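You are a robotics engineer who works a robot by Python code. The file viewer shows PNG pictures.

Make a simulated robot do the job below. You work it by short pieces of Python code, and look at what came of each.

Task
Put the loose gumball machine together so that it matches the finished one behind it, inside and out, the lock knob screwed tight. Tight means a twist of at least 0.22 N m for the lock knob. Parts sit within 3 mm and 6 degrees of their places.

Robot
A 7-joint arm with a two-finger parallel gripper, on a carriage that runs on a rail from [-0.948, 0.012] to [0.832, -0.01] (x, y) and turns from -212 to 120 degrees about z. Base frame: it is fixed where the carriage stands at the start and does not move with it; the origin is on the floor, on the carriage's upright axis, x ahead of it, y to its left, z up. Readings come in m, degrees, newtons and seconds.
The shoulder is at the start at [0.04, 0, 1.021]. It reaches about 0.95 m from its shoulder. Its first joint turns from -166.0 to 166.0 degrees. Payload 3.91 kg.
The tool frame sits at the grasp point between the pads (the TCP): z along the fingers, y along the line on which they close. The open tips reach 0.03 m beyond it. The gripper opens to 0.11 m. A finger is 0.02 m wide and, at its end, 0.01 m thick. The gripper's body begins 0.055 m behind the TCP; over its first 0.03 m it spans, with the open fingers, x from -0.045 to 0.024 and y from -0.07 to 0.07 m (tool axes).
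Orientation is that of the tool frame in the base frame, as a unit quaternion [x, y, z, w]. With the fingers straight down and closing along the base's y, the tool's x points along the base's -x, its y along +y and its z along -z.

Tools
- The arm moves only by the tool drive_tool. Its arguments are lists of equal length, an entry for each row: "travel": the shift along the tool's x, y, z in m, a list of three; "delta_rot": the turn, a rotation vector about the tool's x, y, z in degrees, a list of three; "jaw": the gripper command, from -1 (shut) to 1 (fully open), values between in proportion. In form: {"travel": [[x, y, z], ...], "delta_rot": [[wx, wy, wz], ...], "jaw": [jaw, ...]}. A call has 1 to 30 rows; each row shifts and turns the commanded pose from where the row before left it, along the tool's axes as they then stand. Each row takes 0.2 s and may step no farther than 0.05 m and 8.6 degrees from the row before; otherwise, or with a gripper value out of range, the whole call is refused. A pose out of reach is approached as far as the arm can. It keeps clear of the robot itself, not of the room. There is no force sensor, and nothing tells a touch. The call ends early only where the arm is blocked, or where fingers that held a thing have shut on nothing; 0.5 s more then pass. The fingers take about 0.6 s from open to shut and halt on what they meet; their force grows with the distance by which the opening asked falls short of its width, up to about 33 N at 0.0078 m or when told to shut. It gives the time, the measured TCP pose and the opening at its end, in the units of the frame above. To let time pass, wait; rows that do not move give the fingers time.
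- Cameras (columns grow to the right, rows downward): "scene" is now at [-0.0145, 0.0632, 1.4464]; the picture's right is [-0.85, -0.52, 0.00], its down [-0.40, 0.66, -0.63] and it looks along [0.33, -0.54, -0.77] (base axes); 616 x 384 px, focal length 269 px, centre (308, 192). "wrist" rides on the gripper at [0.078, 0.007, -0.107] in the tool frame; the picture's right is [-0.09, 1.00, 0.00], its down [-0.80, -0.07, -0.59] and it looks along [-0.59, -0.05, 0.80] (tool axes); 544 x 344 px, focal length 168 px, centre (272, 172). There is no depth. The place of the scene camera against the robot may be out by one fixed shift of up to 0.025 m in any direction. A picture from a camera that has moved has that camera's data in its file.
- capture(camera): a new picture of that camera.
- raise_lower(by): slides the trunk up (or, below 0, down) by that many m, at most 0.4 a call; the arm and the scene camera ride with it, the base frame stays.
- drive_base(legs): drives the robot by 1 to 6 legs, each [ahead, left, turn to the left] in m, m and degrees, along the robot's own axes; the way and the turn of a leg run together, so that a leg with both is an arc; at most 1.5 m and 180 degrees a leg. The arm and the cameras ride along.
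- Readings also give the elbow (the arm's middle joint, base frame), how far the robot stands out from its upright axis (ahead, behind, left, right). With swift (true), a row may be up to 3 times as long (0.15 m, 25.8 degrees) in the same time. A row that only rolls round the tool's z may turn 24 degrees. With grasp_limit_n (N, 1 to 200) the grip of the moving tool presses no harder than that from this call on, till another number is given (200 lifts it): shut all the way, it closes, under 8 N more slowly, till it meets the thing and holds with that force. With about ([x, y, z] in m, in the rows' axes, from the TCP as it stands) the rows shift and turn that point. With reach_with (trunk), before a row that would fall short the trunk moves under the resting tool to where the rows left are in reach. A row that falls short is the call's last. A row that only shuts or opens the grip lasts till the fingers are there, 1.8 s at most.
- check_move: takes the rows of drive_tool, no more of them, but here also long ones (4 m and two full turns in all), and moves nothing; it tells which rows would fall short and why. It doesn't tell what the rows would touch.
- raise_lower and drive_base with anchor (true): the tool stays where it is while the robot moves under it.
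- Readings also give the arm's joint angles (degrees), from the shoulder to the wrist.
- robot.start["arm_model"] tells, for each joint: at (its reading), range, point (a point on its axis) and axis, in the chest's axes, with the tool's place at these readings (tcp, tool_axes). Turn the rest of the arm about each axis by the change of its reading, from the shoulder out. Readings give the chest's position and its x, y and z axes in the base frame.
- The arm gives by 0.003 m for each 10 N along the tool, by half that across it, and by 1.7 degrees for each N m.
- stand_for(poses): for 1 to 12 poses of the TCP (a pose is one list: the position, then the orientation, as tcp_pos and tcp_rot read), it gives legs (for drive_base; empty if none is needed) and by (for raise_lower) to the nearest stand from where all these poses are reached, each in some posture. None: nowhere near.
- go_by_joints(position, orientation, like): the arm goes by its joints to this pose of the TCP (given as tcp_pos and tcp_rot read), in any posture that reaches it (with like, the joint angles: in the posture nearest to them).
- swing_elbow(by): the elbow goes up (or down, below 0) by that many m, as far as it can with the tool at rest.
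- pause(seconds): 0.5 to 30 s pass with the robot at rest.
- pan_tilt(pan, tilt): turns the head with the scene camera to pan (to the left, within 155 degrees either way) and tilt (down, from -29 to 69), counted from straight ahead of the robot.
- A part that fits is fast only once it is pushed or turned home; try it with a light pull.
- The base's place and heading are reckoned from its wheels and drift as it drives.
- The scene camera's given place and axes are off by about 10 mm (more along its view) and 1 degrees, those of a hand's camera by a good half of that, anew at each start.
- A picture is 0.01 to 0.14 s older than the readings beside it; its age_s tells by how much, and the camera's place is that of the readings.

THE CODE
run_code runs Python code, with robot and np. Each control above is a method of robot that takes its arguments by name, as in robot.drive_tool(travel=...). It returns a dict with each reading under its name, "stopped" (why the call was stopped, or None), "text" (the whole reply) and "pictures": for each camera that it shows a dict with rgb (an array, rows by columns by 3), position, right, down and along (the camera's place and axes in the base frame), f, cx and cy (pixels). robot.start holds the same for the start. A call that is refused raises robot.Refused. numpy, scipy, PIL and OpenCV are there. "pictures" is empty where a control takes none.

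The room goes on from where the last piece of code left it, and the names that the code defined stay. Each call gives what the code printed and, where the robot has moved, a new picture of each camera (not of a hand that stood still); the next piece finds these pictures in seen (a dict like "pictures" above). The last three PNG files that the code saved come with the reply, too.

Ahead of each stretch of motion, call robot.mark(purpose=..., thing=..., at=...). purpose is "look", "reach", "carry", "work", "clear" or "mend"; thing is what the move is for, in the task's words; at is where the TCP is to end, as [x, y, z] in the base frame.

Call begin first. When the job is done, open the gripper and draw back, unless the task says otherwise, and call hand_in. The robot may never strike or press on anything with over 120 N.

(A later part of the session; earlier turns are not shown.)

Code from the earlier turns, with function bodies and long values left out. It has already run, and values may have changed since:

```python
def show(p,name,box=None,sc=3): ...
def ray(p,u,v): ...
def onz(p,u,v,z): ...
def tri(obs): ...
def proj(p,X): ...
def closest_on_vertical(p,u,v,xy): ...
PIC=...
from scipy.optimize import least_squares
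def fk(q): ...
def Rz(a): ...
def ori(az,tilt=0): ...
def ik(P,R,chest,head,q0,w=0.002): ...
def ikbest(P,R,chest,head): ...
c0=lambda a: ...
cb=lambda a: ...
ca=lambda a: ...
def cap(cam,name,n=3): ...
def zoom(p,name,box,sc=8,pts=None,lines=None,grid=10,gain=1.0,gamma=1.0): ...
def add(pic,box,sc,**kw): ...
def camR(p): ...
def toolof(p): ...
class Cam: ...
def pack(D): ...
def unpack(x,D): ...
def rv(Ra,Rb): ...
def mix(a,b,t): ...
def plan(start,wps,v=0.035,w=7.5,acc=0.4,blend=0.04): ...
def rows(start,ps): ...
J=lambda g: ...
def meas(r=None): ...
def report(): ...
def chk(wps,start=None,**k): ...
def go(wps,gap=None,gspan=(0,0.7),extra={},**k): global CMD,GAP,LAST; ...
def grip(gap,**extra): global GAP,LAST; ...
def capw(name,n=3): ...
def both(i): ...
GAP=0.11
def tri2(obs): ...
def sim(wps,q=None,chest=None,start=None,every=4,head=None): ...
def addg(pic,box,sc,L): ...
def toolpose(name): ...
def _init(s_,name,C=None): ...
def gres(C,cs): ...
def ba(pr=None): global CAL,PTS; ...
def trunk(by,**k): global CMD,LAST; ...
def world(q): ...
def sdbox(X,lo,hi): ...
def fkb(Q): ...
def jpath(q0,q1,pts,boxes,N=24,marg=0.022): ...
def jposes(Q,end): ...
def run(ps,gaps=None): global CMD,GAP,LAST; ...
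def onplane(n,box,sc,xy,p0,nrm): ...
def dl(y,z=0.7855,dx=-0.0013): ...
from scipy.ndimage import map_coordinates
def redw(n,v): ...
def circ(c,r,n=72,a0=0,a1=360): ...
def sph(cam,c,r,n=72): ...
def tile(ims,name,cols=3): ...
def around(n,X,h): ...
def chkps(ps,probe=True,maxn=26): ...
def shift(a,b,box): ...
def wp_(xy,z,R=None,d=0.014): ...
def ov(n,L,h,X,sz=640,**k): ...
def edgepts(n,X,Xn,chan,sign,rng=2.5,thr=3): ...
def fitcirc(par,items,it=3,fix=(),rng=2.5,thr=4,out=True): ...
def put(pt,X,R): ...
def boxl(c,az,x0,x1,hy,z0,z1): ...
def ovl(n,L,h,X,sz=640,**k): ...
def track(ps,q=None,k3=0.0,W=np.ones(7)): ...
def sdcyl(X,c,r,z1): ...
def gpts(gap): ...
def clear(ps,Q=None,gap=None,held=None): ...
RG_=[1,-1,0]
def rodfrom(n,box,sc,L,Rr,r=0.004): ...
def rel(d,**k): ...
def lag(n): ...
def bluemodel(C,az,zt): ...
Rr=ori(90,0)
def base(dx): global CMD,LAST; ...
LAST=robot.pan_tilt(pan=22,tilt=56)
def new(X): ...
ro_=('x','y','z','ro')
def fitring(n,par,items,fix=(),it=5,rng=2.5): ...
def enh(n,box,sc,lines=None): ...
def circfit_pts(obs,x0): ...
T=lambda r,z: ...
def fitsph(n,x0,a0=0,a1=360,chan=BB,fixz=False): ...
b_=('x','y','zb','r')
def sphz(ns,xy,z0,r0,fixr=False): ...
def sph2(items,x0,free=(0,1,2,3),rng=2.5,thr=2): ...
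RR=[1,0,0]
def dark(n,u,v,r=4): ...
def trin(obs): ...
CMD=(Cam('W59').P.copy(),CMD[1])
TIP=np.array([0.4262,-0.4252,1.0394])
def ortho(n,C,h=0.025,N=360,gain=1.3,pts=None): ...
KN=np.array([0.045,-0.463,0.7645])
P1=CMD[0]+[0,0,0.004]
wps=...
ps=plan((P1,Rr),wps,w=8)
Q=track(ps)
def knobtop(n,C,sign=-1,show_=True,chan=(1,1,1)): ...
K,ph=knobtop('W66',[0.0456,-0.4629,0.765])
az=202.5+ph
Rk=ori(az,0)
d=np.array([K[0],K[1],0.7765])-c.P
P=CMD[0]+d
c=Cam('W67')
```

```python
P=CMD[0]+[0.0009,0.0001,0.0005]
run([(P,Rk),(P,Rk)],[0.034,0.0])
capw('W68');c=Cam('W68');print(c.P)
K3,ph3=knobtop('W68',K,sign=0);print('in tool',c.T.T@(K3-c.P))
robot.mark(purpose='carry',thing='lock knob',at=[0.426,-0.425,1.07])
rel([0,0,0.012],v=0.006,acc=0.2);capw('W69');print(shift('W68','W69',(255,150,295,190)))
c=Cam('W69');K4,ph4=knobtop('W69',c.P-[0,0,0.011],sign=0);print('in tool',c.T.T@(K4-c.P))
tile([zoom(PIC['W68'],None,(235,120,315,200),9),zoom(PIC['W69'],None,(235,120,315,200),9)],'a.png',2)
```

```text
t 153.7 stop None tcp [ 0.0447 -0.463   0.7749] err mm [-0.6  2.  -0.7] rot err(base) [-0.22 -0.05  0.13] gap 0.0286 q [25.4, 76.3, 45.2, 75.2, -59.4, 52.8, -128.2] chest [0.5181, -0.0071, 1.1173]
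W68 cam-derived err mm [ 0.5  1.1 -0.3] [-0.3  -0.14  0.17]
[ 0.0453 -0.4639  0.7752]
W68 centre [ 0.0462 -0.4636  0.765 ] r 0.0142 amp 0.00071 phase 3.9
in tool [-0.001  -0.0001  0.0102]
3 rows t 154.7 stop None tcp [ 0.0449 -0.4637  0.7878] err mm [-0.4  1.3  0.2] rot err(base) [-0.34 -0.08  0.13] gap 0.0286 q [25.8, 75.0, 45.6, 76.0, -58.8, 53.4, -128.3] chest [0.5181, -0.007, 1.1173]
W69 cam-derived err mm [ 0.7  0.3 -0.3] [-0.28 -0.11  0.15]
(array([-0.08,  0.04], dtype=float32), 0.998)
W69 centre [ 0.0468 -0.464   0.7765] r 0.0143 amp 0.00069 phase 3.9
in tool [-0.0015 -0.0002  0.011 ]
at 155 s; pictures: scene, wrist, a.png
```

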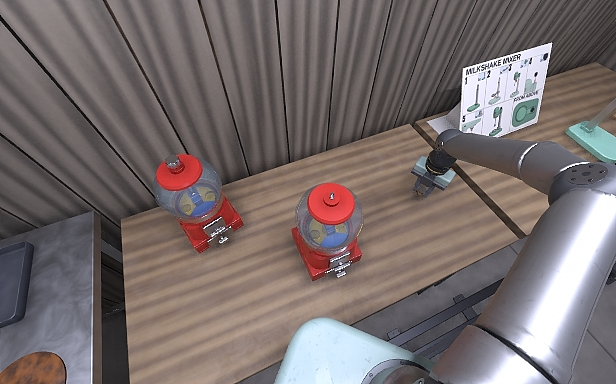

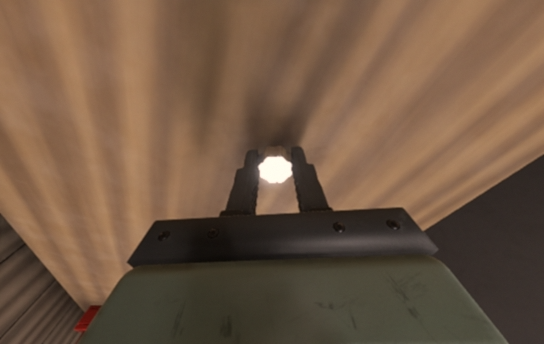

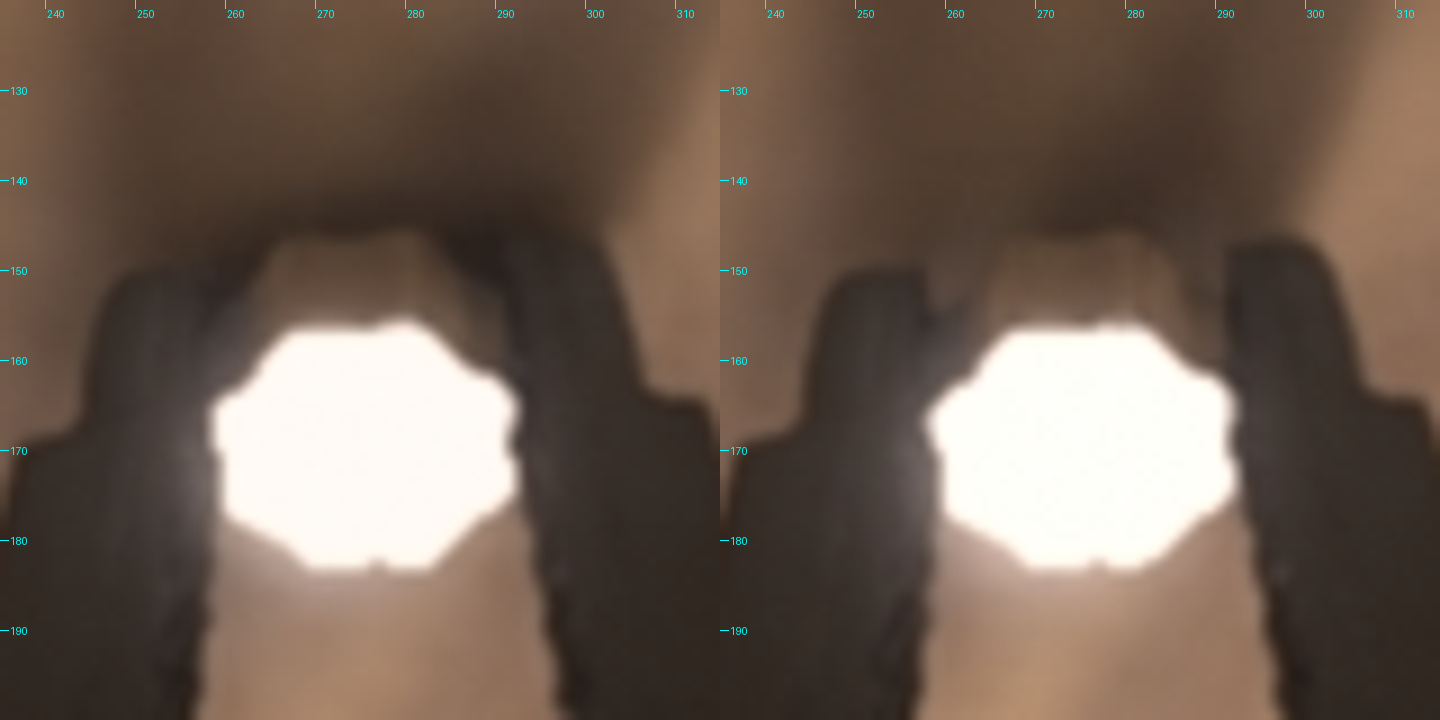

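```python
KT=np.array([-0.001,-0.0001,0.0337])
CMD=(Cam('W69').P.copy(),CMD[1])
az1=270;R1=ori(az1,0);T=TIP+[0,0,0.031]-R1@KT;print(T)
wps=[((CMD[0][0],CMD[0][1],0.87),ori(az+3,0),0.03,0.06),((0.27,-0.44,T[2]),ori(az1-18,0),0.035,0.07),(T,R1,0.03)]
ps=plan(CMD,wps,acc=0.3);Q=track(ps);print(Q[::3].round(0),Q[-1].round(0));clear(ps,Q,0.03,held=circ(KT,0.015,8))
if chkps(ps,probe=False) and Q[:,6].min()>-165:
    go(wps,acc=0.3);both(70);print(shift('W69','W70',(255,150,295,190)))
    print(LAST["joints allow a turn about the tool's z of"])
    tile([zoom(PIC['W70'],None,(215,75,335,195),6),zoom(PIC['S70'],None,(295,150,375,230),9)],'a.png',2)
```

```text
[ 0.4261 -0.4262  1.1041]
[[  26.   74.   46.   76.  -59.   54. -128.]
 [  28.   68.   50.   80.  -56.   58. -132.]
 [  32.   57.   57.   93.  -54.   61. -137.]
 [  35.   49.   66.  102.  -50.   64. -144.]
 [  38.   42.   78.  108.  -44.   69. -151.]
 [  37.   38.   86.  115.  -41.   68. -152.]
 [  33.   36.   90.  119.  -40.   67. -150.]] [  32.   36.   90.  119.  -40.   67. -150.]
hand {'rod': (0.03, 17), 'body': (0.174, 9), 'foot': (0.186, 8), 'fin': (0.262, 19), 'finfoot': (0.345, 19), 'globe': (0.134, 0), 'table': (0.017, 0), 'wall': (0.258, 11)}
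arm {'rod': (0.169, 19), 'body': (0.269, 0), 'foot': (0.255, 0), 'fin': (0.319, 19), 'finfoot': (0.459, 19), 'globe': (0.171, 0), 'table': (0.156, 0), 'wall': (0.289, 0)}
20 every row is in reach
20 rows t 159.0 stop None tcp [ 0.4265 -0.4261  1.1057] err mm [0.4 0.1 1.6] rot err(base) [0. 0. 0.] gap 0.0286 q [32.1, 36.9, 90.5, 119.1, -40.7, 67.4, -149.4] chest [0.518, -0.0071, 1.1173]
W70 cam-derived err mm [-1.   0.9 -0.5] [-0.06  0.09  0.  ]
(array([0.96, 9.3 ], dtype=float32), 0.812)
[360.0, -50.0]
at 159 s; pictures: scene, wrist, a.png
```

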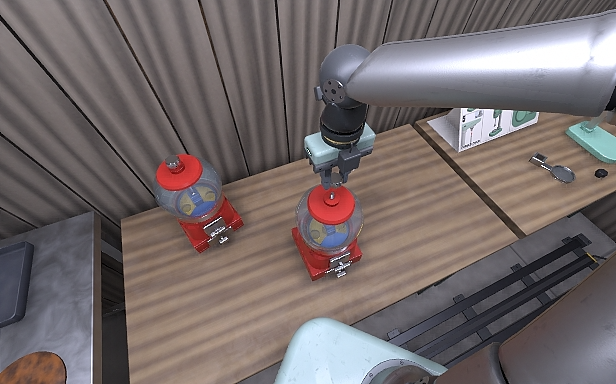

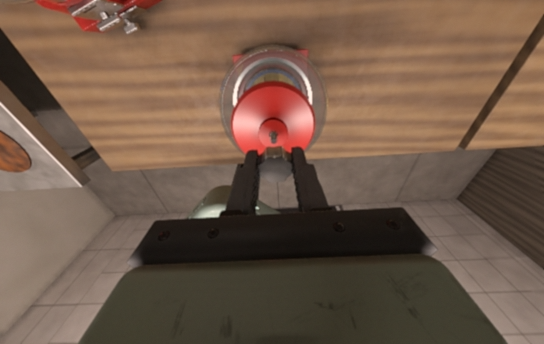

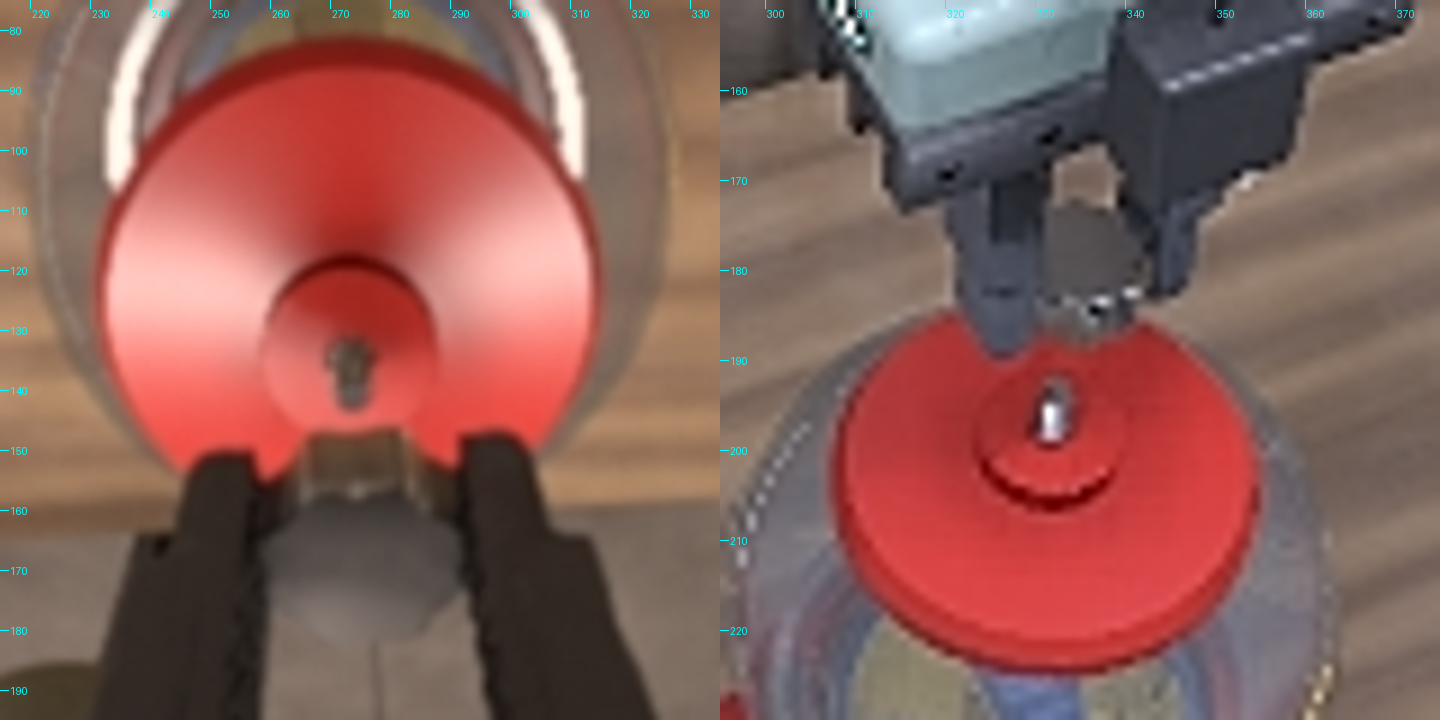

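```python
c=Cam('W70');print(c.P,CMD[0])
def lidc(n,P=False):
    it=[(n,b_,(-60,60),RG_,1),(n,('x','y','z0','ro'),(-50,50),RR,-1),(n,ro_,(-50,50),RR,1)]
    p=fitcirc(dict(x=0.4265,y=-0.425,zb=0.9958,r=0.0535,z=1.023,z0=1.014,ro=0.018),it,fix=('zb','r','z','z0','ro'));return np.array([p['x'],p['y']])
lidc('W65');lidc('W70')
fitcirc(dict(x=0.4266,y=-0.4252,zb=0.9958,r=0.0535),[('S70',b_,(-85,85),RG_,1)],fix=('zb',))
print('tip',c.onz(273.6,140.6,1.0394),Cam('W65').onz(275.6,174.8,1.0394))
Kt=c.P+c.T@np.array([-0.001,-0.0001,0.0102]);print('knob top',Kt)
def star(C,ph,R=0.0142): 
    A=np.radians(np.arange(0,360,7.5));r=R+0.0007*np.cos(8*(A-np.radians(ph)));return C+np.c_[r*np.cos(A),r*np.sin(A),0*A]
S=np.vstack([star(Kt,270-22),circ(TIP,0.0031,12),circ([0.4265,-0.425,1.023],0.018,30)])
tile([zoom(PIC['W70'],None,(245,112,305,187),12,gain=1.4,pts=c.proj(S)),zoom(PIC['S70'],None,(315,165,355,210),20,gain=1.4,pts=Cam('S70').proj(S))],'a.png',2)
```

```text
[ 0.4259 -0.4259  1.1045] [ 0.4261 -0.4262  1.1041]
{'x': 0.4272, 'y': -0.425, 'zb': 0.9958, 'r': 0.0535, 'z': 1.023, 'z0': 1.014, 'ro': 0.018}
[('W65', 30, 0.38), ('W65', 25, 0.12), ('W65', 25, 0.18)]
{'x': 0.4273, 'y': -0.4256, 'zb': 0.9958, 'r': 0.0535, 'z': 1.023, 'z0': 1.014, 'ro': 0.018}
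[('W70', 30, 0.11), ('W70', 25, 0.09), ('W70', 25, 0.31)]
{'x': 0.4275, 'y': -0.4247, 'zb': 0.9958, 'r': 0.0537}
[('S70', 42, 0.04)]
tip [ 0.427  -0.4264  1.0394] [ 0.4267 -0.4261  1.0394]
knob top [ 0.426  -0.4249  1.0943]
at 159 s; pictures: a.png
```

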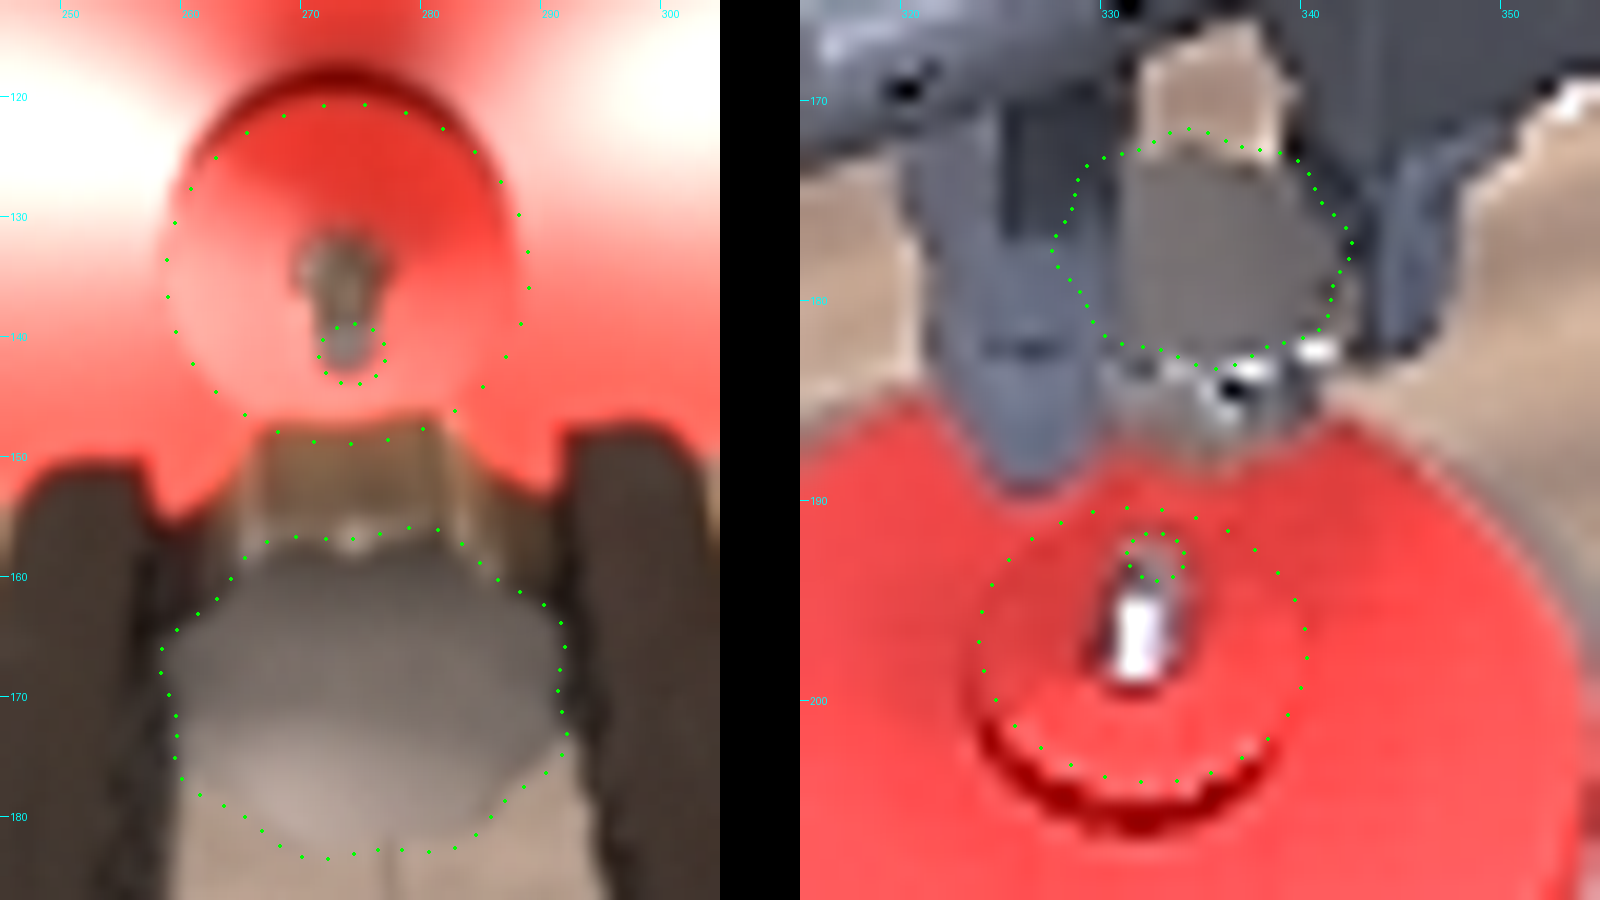

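```python
P=CMD[0]+[0.0008,-0.0014,1.0755-c.P[2]]
go([(P,R1,0.008)],acc=0.2);both(71)
def lidfit(n,out=False):
    it=[(n,b_,(-75,75),RG_,1),(n,('x','y','z0','ro'),(-40,40),RR,-1)]
    p=fitcirc(dict(x=0.4272,y=-0.4252,zb=0.9958,r=0.0535,z0=1.014,ro=0.018),it,fix=('zb','r','z0','ro'),out=out);return np.array([p['x'],p['y']])
def off(n):
    c=Cam(n);L=lidfit(n);K=c.P+c.T@KT;e=K[:2]-(L+[-0.0004,-0.0007]);print(n,'lid',L.round(4),'knob foot',K.round(4),'knob-rod mm',(e*1e3).round(1));return e
off('W70');e=off('W71');c=Cam('W71')
Kt=c.P+c.T@np.array([-0.001,-0.0001,0.0102])
S=np.vstack([star(Kt,270-22),circ(np.r_[lidfit('W71'),1.023],0.018,30)])
tile([zoom(PIC['W71'],None,(215,75,335,195),7,gain=1.2,pts=c.proj(S)),zoom(PIC['S71'],None,(315,165,355,210),18,gain=1.4,pts=Cam('S71').proj(S))],'a.png',2)
```

```text
5 rows t 160.4 stop None tcp [ 0.4273 -0.4275  1.0749] err mm [ 0.4  0.1 -0.2] rot err(base) [ 0.    0.   -0.16] gap 0.0286 q [29.3, 38.2, 86.4, 121.2, -43.5, 63.8, -147.5] chest [0.5181, -0.0071, 1.1173]
W71 cam-derived err mm [ 0.4  1.1 -0.5] [-0.11 -0.04 -0.04]
W70 lid [ 0.4273 -0.4256] knob foot [ 0.426  -0.4249  1.0708] knob-rod mm [-0.9  1.4]
W71 lid [ 0.4277 -0.4262] knob foot [ 0.4273 -0.4262  1.0412] knob-rod mm [-0.   0.6]
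at 160 s; pictures: scene, wrist, a.png
```

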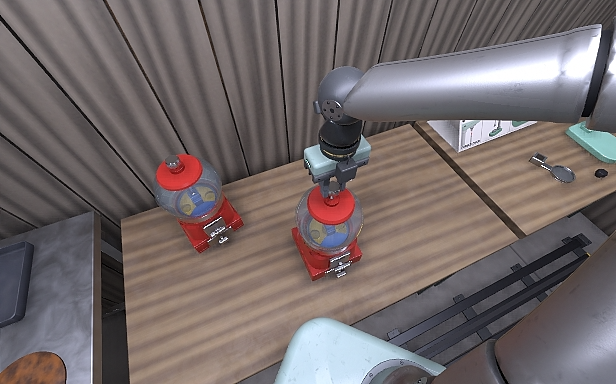

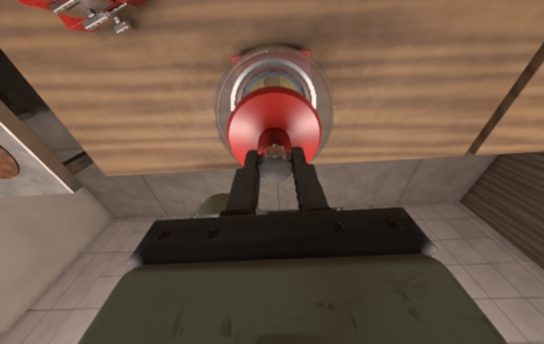

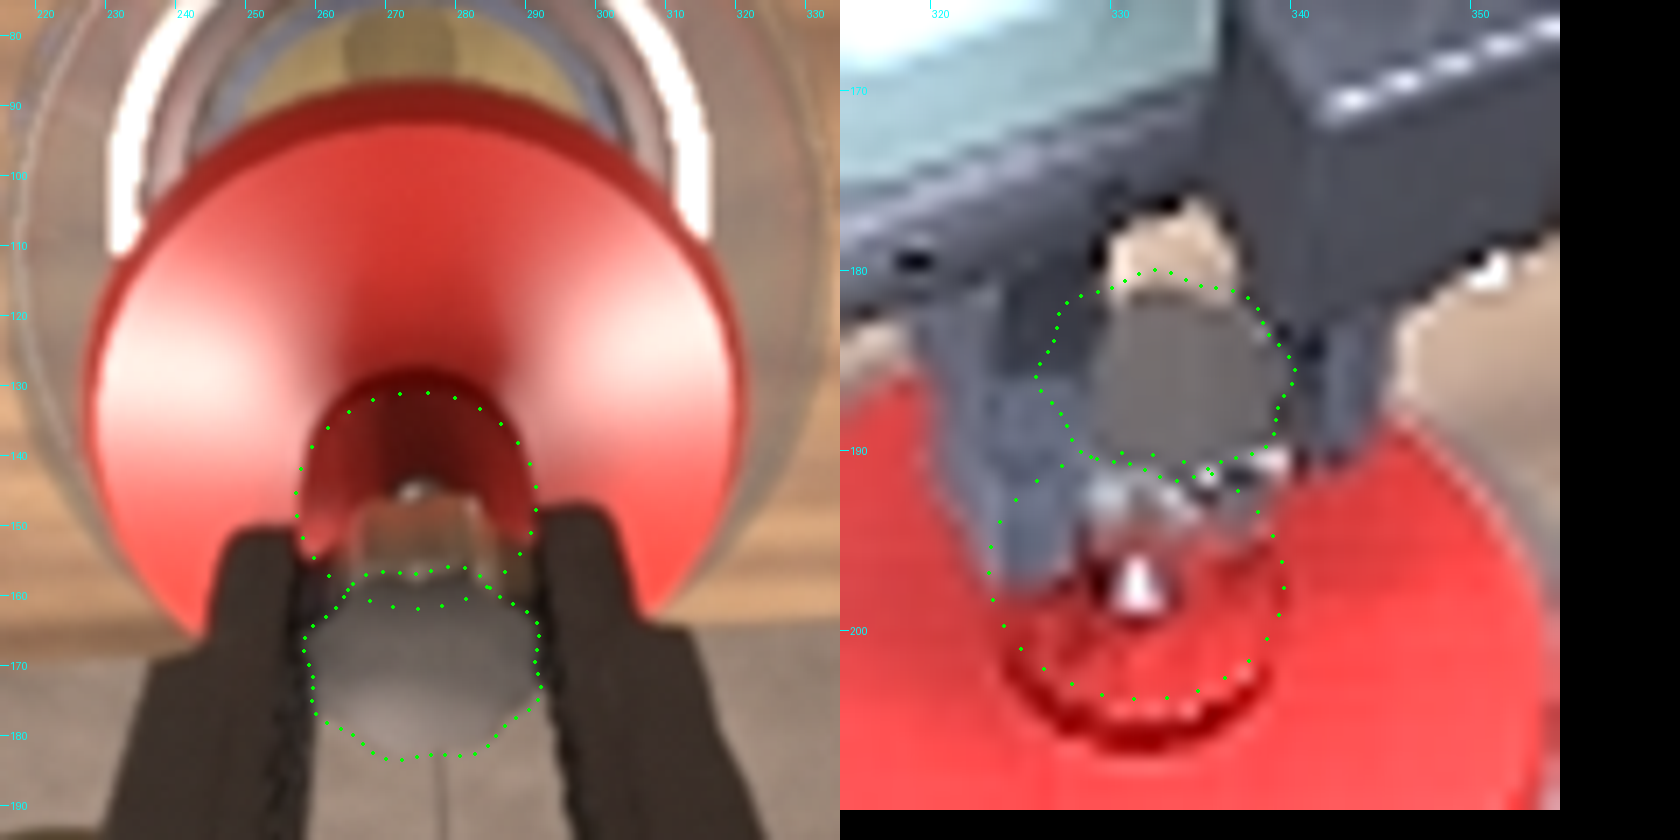

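```python
P=CMD[0]+[0,-0.0003,-0.008]
go([(P,R1,0.002)],acc=0.2);both(72);print(lag('W72')*1e3);e=off('W72');print(shift('W71','W72',(262,160,290,186)))
```

```text
5 rows t 161.7 stop None tcp [ 0.4267 -0.4266  1.068 ] err mm [-0.2  1.3  0.9] rot err(base) [0. 0. 0.] gap 0.0286 q [28.6, 38.6, 85.2, 121.7, -44.3, 62.8, -147.0] chest [0.5181, -0.0071, 1.1173]
W72 cam-derived err mm [1.  1.5 0.3] [-0.07 -0.07 -0.14]
[0.4163 1.378  0.5801]
W72 lid [ 0.428  -0.4254] knob foot [ 0.4273 -0.426   1.0338] knob-rod mm [-0.3  0.1]
(array([-0.12, -0.44], dtype=float32), 0.984)
at 162 s; pictures: scene, wrist
```

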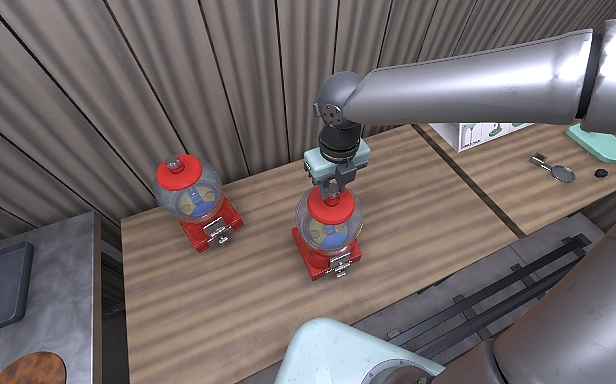

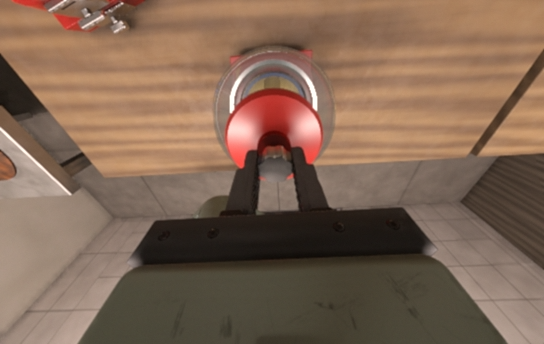

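```python
rel([0,0,-0.0025],v=0.0015,acc=0.2);both(73);print(lag('W73')*1e3);e=off('W73');print(shift('W72','W73',(262,160,290,180)))
print(shift('S71','S72',(305,130,360,175)),shift('S72','S73',(305,130,360,175)))
```

```text
2 rows t 162.4 stop None tcp [ 0.4268 -0.4261  1.065 ] err mm [-0.1  1.8  0.4] rot err(base) [0. 0. 0.] gap 0.0286 q [28.3, 38.7, 84.8, 121.9, -44.6, 62.5, -146.8] chest [0.5181, -0.0071, 1.1173]
W73 cam-derived err mm [-0.1  0.1 -0.9] [-0.06 -0.05  0.02]
[-0.1211  0.9442 -0.2673]
W73 lid [ 0.4278 -0.4258] knob foot [ 0.4269 -0.4263  1.0307] knob-rod mm [-0.5  0.2]
(array([-0.04,  0.07], dtype=float32), 0.995)
(array([-0.29,  2.78], dtype=float32), 0.963) (array([-0.11,  0.92], dtype=float32), 0.985)
at 162 s; pictures: scene, wrist
```

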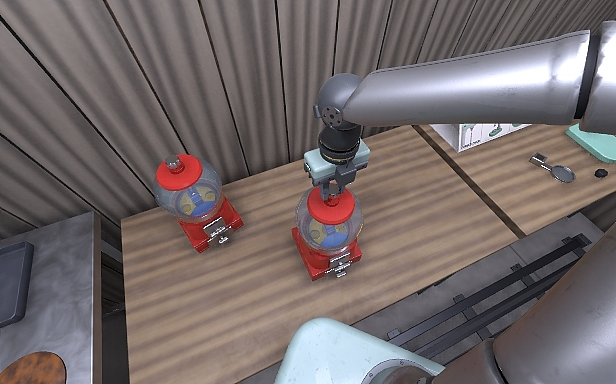

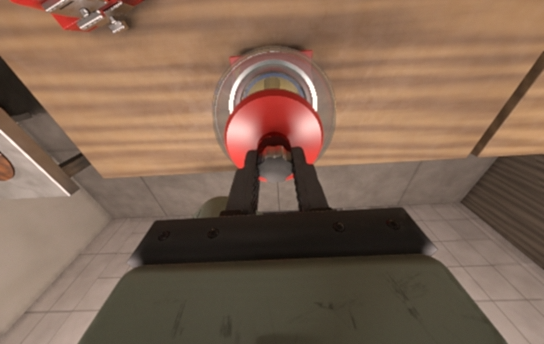

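```python
rel([0.0002,0,-0.004],v=0.0015,acc=0.2);both(74);print(lag('W74')*1e3);e=off('W74');print(shift('W73','W74',(262,160,290,180)))
print(shift('S73','S74',(305,130,360,175)))
```

```text
3 rows t 163.2 stop None tcp [ 0.4271 -0.4259  1.0624] err mm [-0.   2.   1.8] rot err(base) [ 0.08 -0.08  0.  ] gap 0.0286 q [28.0, 39.0, 84.3, 122.0, -44.9, 62.2, -146.6] chest [0.5167, -0.0062, 1.1184]
W74 cam-derived err mm [1.2 2.3 0.9] [ 0.18 -0.08 -0.06]
[0.6224 2.1628 1.3486]
W74 lid [ 0.4284 -0.4247] knob foot [ 0.4279 -0.4247  1.0283] knob-rod mm [-0.1  0.8]
(array([ 0.22, -0.31], dtype=float32), 0.969)
(array([-0.22,  1.26], dtype=float32), 0.966)
at 163 s; pictures: scene, wrist
```

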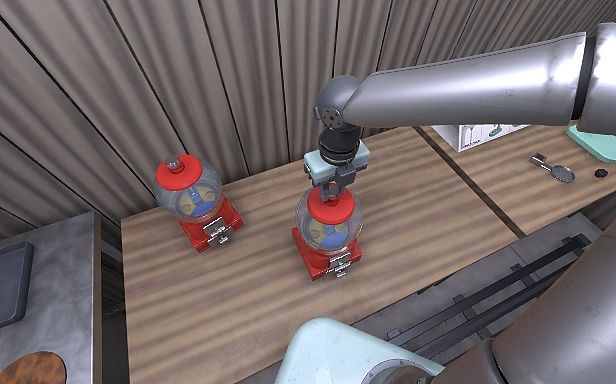

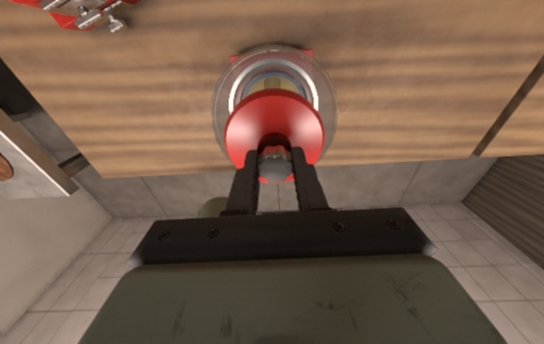

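```python
def turn(deg,dz=0,w=16,kt=None,dxy=(0,0),gaps=None,**extra):
    "clockwise from above for deg>0, about the knob's axis"
    global CMD,LAST,GAP
    kt=KT*[1,1,0] if kt is None else kt
    n=max(1,int(np.ceil(abs(deg)/w)))+(1 if abs(deg)>2*w else 0);s=np.ones(n)
    if n>3: s[0]=s[-1]=0.5
    s=np.cumsum(s)/s.sum();A=CMD[0]+CMD[1]@kt;ps=[]
    for t in s:
        R=Rz(-deg*t)@CMD[1];ps.append((A+np.array([dxy[0],dxy[1],dz])*t-R@kt,R))
    tr,dr=rows(CMD,ps);gs=[GAP]*n if gaps is None else gaps(n)
    if max(np.linalg.norm(d) for d in dr)>8.5: extra['swift']=True
    LAST=robot.drive_tool(travel=tr,delta_rot=dr,jaw=[J(g) for g in gs],**extra);CMD=ps[-1];GAP=gs[-1];report()
    if LAST['stopped']: print(LAST['text'])
def state(i):
    both(i);n='W%s'%i;c=Cam(n);a=(CMD[1]@rv(CMD[1],toolof(PIC[n])[1]))[2];b=(CMD[1]@rv(CMD[1],meas()[1]))[2]
    print('lag mm',(lag(n)*1e3).round(1),'twist lag deg',round(a,2),round(b,2),'az',round(np.degrees(np.arctan2(CMD[1][1,0],CMD[1][0,0])),1));return off(n)
robot.mark(purpose='work',thing='lock knob',at=[0.427,-0.426,1.057])
turn(150,dz=-0.001,w=14);e=state(75)
tile([zoom(PIC['W74'],None,(235,120,315,200),8),zoom(PIC['W75'],None,(235,120,315,200),8)],'a.png',2)
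```

```text
t 166.0 stop None tcp [ 0.4261 -0.4233  1.0613] err mm [-0.7  2.7  1.7] rot err(base) [0.11 0.2  0.16] gap 0.0286 q [6.9, 15.3, 49.6, 122.5, -15.7, 48.6, -24.3] chest [0.5164, -0.0061, 1.1183]
W75 cam-derived err mm [-0.4  1.2  2.7] [-0.05  0.09  0.18]
lag mm [-0.5  1.9  2.2] twist lag deg 0.18 0.16 az 120.0
W75 lid [ 0.427  -0.4249] knob foot [ 0.4266 -0.425   1.0281] knob-rod mm [-0.   0.6]
at 166 s; pictures: scene, wrist, a.png
```

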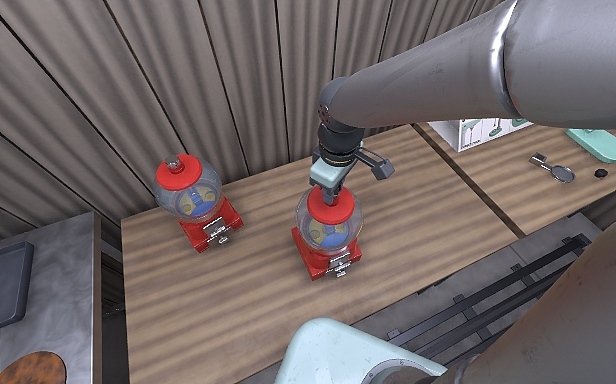

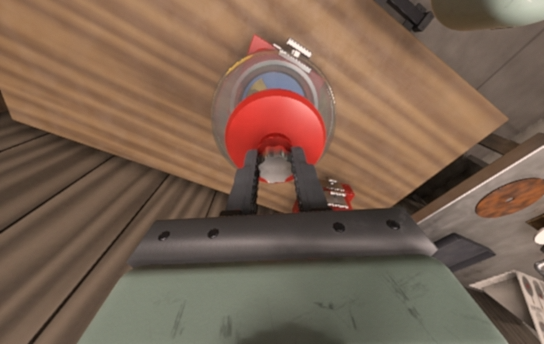

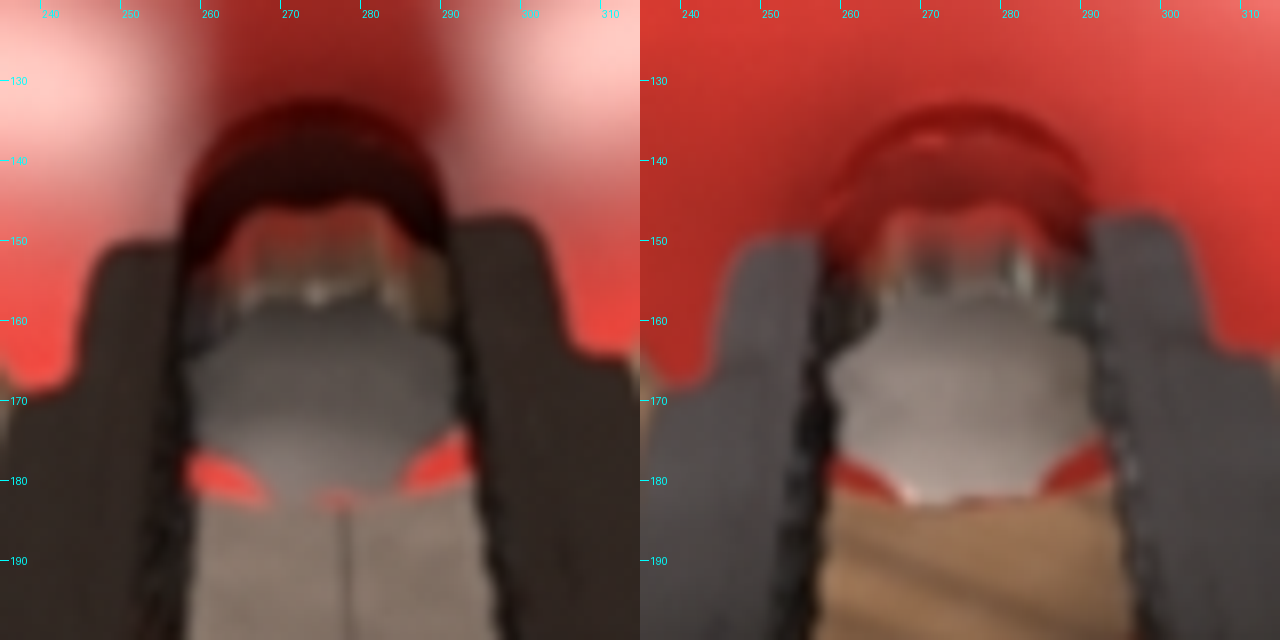

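```python
print(LAST["joints allow a turn about the tool's z of"])
turn(185,dz=-0.0006,w=15,dxy=(-0.0002,0.0008));e=state(76)
def lidz(n):
    c=Cam(n);p=fitcirc(dict(x=0.4272,y=-0.4252,zb=0.9958,r=0.0535),[(n,b_,(-100,100),RG_,1)],fix=('r',),out=False);v=c.T.T@(np.array([p['x'],p['y'],p['zb']])-c.P);print(n,'lid in tool mm',(v*1e3).round(2));return v
for i in range(71,77): lidz('W%d'%i)
print(LAST["joints allow a turn about the tool's z of"])
tile([zoom(PIC['W75'],None,(235,120,315,200),8),zoom(PIC['W76'],None,(235,120,315,200),8)],'a.png',2)
```

```text
[210.0, -190.0]
t 169.1 stop None tcp [ 0.4277 -0.4267  1.0606] err mm [0.4 0.3 1.6] rot err(base) [ 0.    0.   -0.09] gap 0.0286 q [-19.6, 11.4, 19.4, 122.3, -5.1, 47.1, 150.9] chest [0.5166, -0.0066, 1.1186]
W76 cam-derived err mm [-0.1  1.4  0.7] [0.05 0.01 0.04]
lag mm [0.1 0.9 1.2] twist lag deg 0.04 -0.09 az -65.0
W76 lid [ 0.4279 -0.4257] knob foot [ 0.4271 -0.4255  1.0261] knob-rod mm [-0.4  0.9]
W71 lid in tool mm [-0.34 -0.48 71.16]
W72 lid in tool mm [-0.8  -0.83 63.69]
W73 lid in tool mm [-0.79 -0.96 61.11]
W74 lid in tool mm [-0.06 -0.57 58.04]
W75 lid in tool mm [-0.18  0.51 58.17]
W76 lid in tool mm [ 0.06 -0.5  57.2 ]
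[20.0, -360.0]
at 169 s; pictures: scene, wrist, a.png
```

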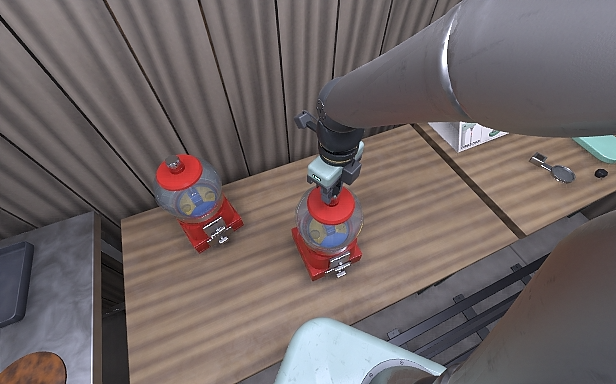

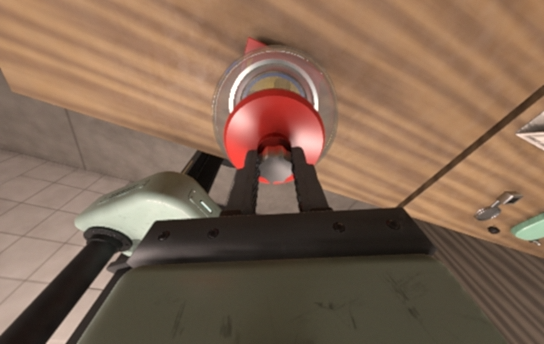

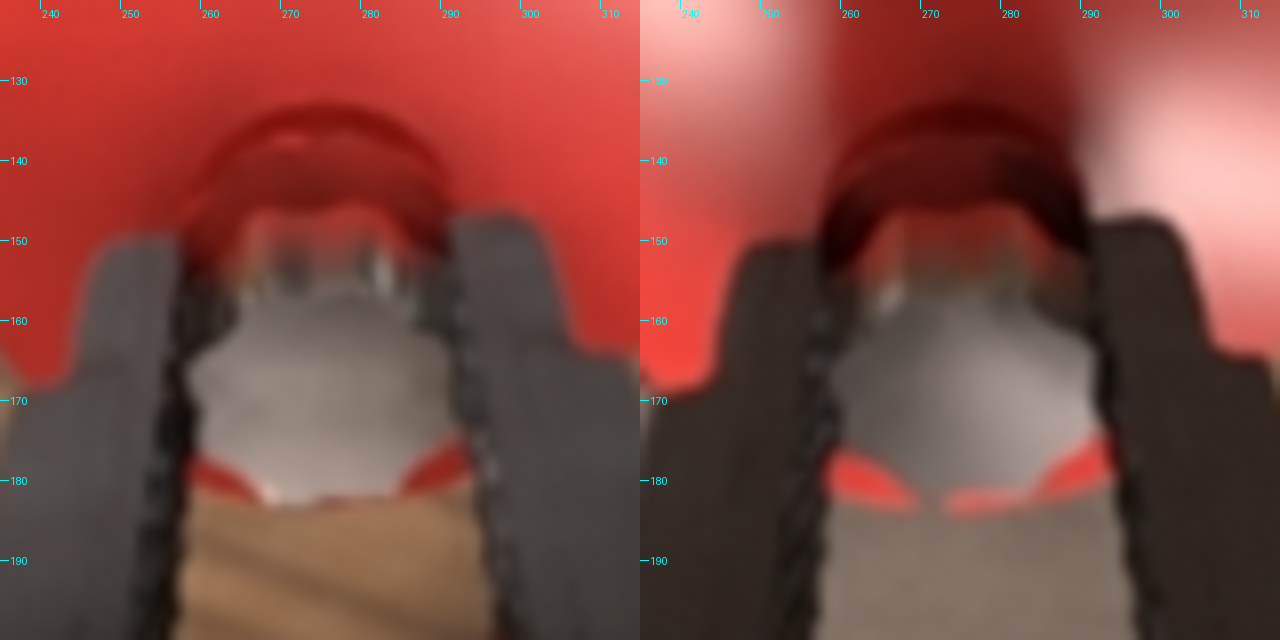

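```python
AX=np.array([0.4269,-0.4251])
grip(0.044)
capw('W77');c=Cam('W77');print(c.P,CMD[0])
d=np.r_[AX,1.0600]-c.P;print(d)
KT=np.array([0,0,0.0337])
turn(-315,dz=d[2],dxy=d[:2],w=22);both(78);c=Cam('W78');print(c.P,CMD[0]);lidz('W77');lidz('W78')
print(LAST["joints allow a turn about the tool's z of"])
for n in('W77','W78'):
    c=Cam(n);K,ph=knobtop(n,[AX[0],AX[1],1.0497],sign=0,chan=RG_);print('in tool',(c.T.T@(K-c.P)).round(4))
tile([zoom(PIC['W77'],None,(235,120,315,200),8),zoom(PIC['W78'],None,(235,120,315,200),8,pts=c.proj(star(c.P+c.T@[0,0,0.0103],250-22.5)))],'a.png',2)
```

```text
t 169.6 stop None tcp [ 0.4278 -0.4272  1.0597] err mm [ 0.5 -0.2  0.7] rot err(base) [ 0.    0.   -0.09] gap 0.0436 q [-19.7, 11.5, 19.4, 122.3, -5.1, 47.0, 151.0] chest [0.5166, -0.0066, 1.1187]
W77 cam-derived err mm [0.1 1.6 0.6] [ 0.13  0.06 -0.05]
[ 0.4275 -0.4266  1.0594] [ 0.4273 -0.427   1.059 ]
[-0.0006  0.0015  0.0006]
t 173.3 stop None tcp [ 0.4262 -0.4252  1.0596] err mm [-0.5  0.4  0. ] rot err(base) [-0.13  0.19 -0.04] gap 0.0436 q [26.8, 33.5, 80.0, 122.5, -40.0, 58.2, -131.0] chest [0.5167, -0.0067, 1.1183]
W78 cam-derived err mm [ 0.9 -0.2 -0.4] [ 0.04  0.17 -0.06]
[ 0.4268 -0.4255  1.0594] [ 0.4267 -0.4256  1.0596]
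W77 lid in tool mm [-0.03 -0.58 56.15]
W78 lid in tool mm [ 0.92 -1.39 55.89]
[340.0, -60.0]
W77 centre [ 0.4281 -0.4276  1.0497] r 0.0149 amp 0.0006 phase 2.0
in tool [ 0.0011 -0.0001  0.0097]
W78 centre [ 0.4268 -0.4274  1.0497] r 0.0148 amp 0.00054 phase 2.8
in tool [ 0.0018 -0.0006  0.0097]
at 173 s; pictures: scene, wrist, a.png
```

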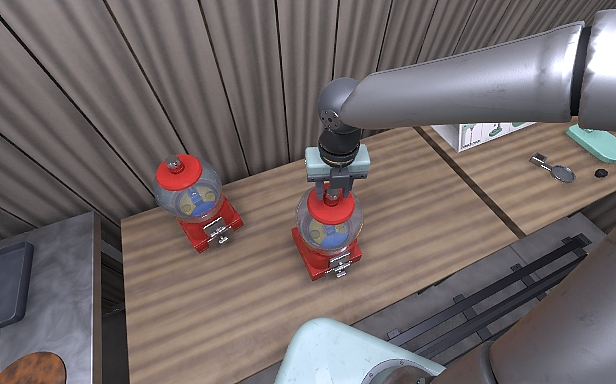

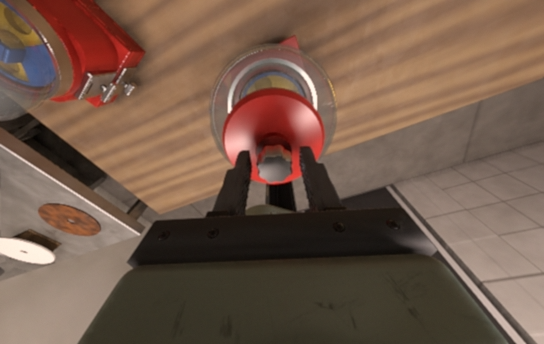

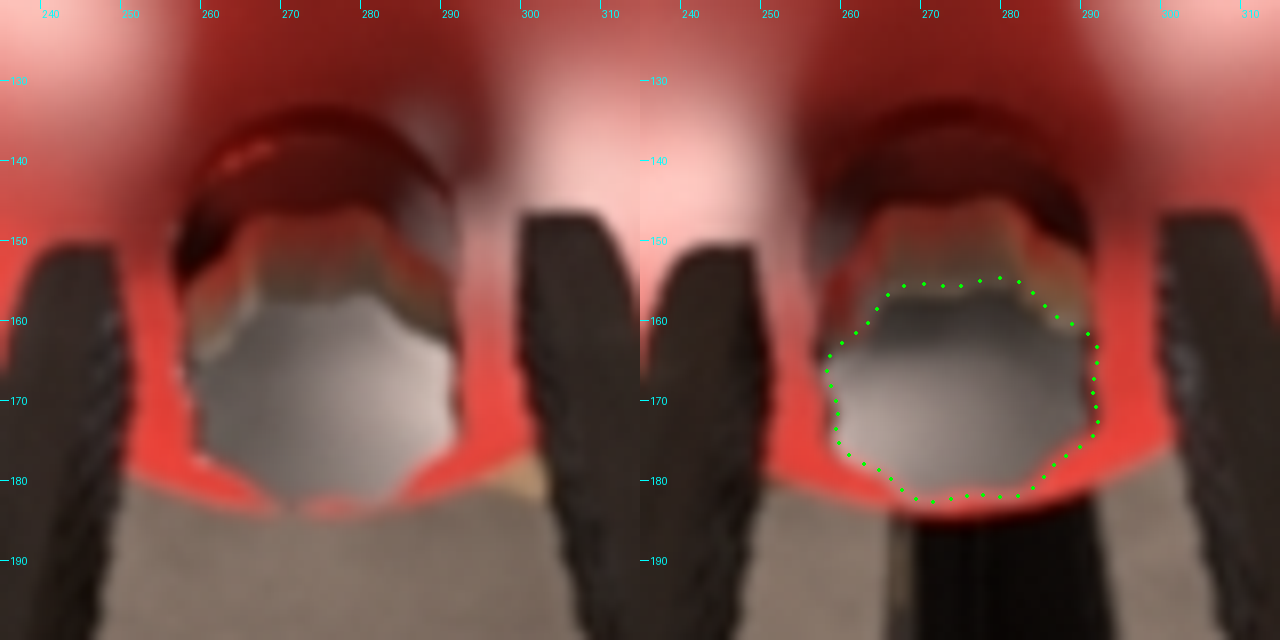

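```python
grip(0.0,grasp_limit_n=15);capw('W79')
turn(190,dz=-0.0018,w=16);e=state(80);lidz('W79');lidz('W80')
tile([zoom(PIC['W79'],None,(235,120,315,200),8),zoom(PIC['W80'],None,(235,120,315,200),8)],'a.png',2)
```

```text
t 174.6 stop None tcp [ 0.4263 -0.4252  1.0597] err mm [-0.4  0.4  0.1] rot err(base) [-0.13  0.19 -0.04] gap 0.0292 q [26.8, 33.4, 80.0, 122.5, -40.0, 58.2, -131.0] chest [0.5166, -0.0067, 1.1183]
W79 cam-derived err mm [ 1.  -0.2 -0.4] [ 0.04  0.21 -0.01]
t 177.6 stop None tcp [ 0.427  -0.4255  1.0596] err mm [0.3 0.1 1.8] rot err(base) [-0.16  0.04 -0.41] gap 0.0292 q [-4.6, 12.9, 36.1, 122.6, -10.3, 47.2, 31.2] chest [0.5166, -0.0066, 1.1183]
W80 cam-derived err mm [-1.  -0.9  1.2] [-0.18  0.08 -0.4 ]
lag mm [-0.3 -0.4  1.5] twist lag deg -0.4 -0.41 az 60.0
W80 lid [ 0.4274 -0.4251] knob foot [ 0.4264 -0.4259  1.0251] knob-rod mm [-0.5 -0.2]
W79 lid in tool mm [ 1.13 -0.75 56.58]
W80 lid in tool mm [ 1.9   0.3  56.56]
at 178 s; pictures: scene, wrist, a.png
```

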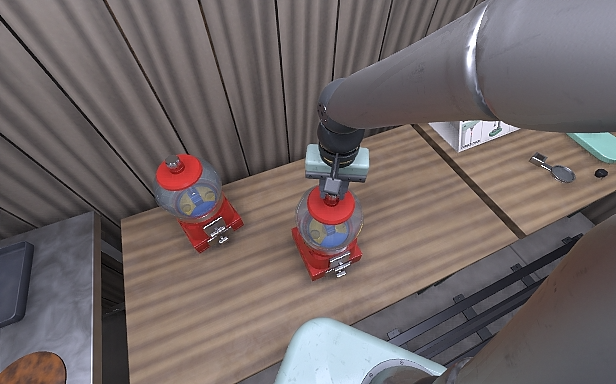

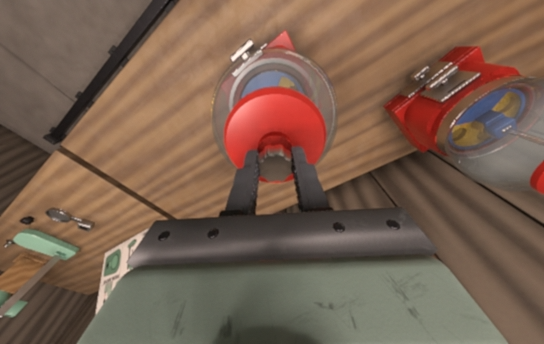

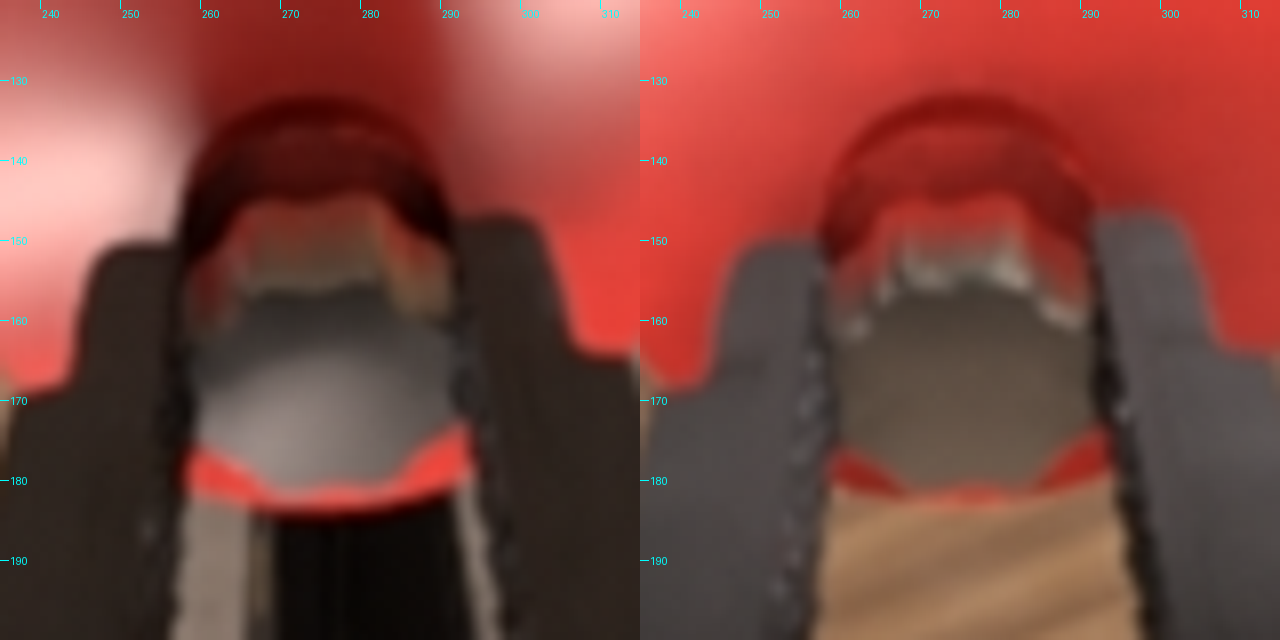

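```python
turn(130,dz=-0.0004,w=16);e=state(81);lidz('W81')
print(LAST["joints allow a turn about the tool's z of"])
print(shift('S76','S81',(305,130,360,175)),shift('S76','S81',(280,225,370,280)))
tile([zoom(PIC['W76'],None,(215,80,335,200),6),zoom(PIC['W81'],None,(215,80,335,200),6),zoom(PIC['S76'],None,(295,140,375,230),8),zoom(PIC['S81'],None,(295,140,375,230),8)],'a.png',2)
```

```text
t 179.9 stop None tcp [ 0.4271 -0.4254  1.0592] err mm [0.4 0.2 1.8] rot err(base) [ 0.16  0.03 -0.21] gap 0.0292 q [-23.8, 11.2, 14.8, 122.4, -4.0, 46.9, 155.1] chest [0.5167, -0.0064, 1.1183]
W81 cam-derived err mm [-1.3 -0.1  1.4] [ 0.21  0.16 -0.21]
lag mm [-0.5  0.   1.6] twist lag deg -0.21 -0.21 az -70.0
W81 lid [ 0.4274 -0.426 ] knob foot [ 0.4263 -0.4254  1.0248] knob-rod mm [-0.6  1.3]
W81 lid in tool mm [ 1.7  -0.54 54.96]
[20.0, -360.0]
(array([0.15, 0.79], dtype=float32), 0.944) (array([-0.09, -0.12], dtype=float32), 0.902)
at 180 s; pictures: scene, wrist, a.png
```

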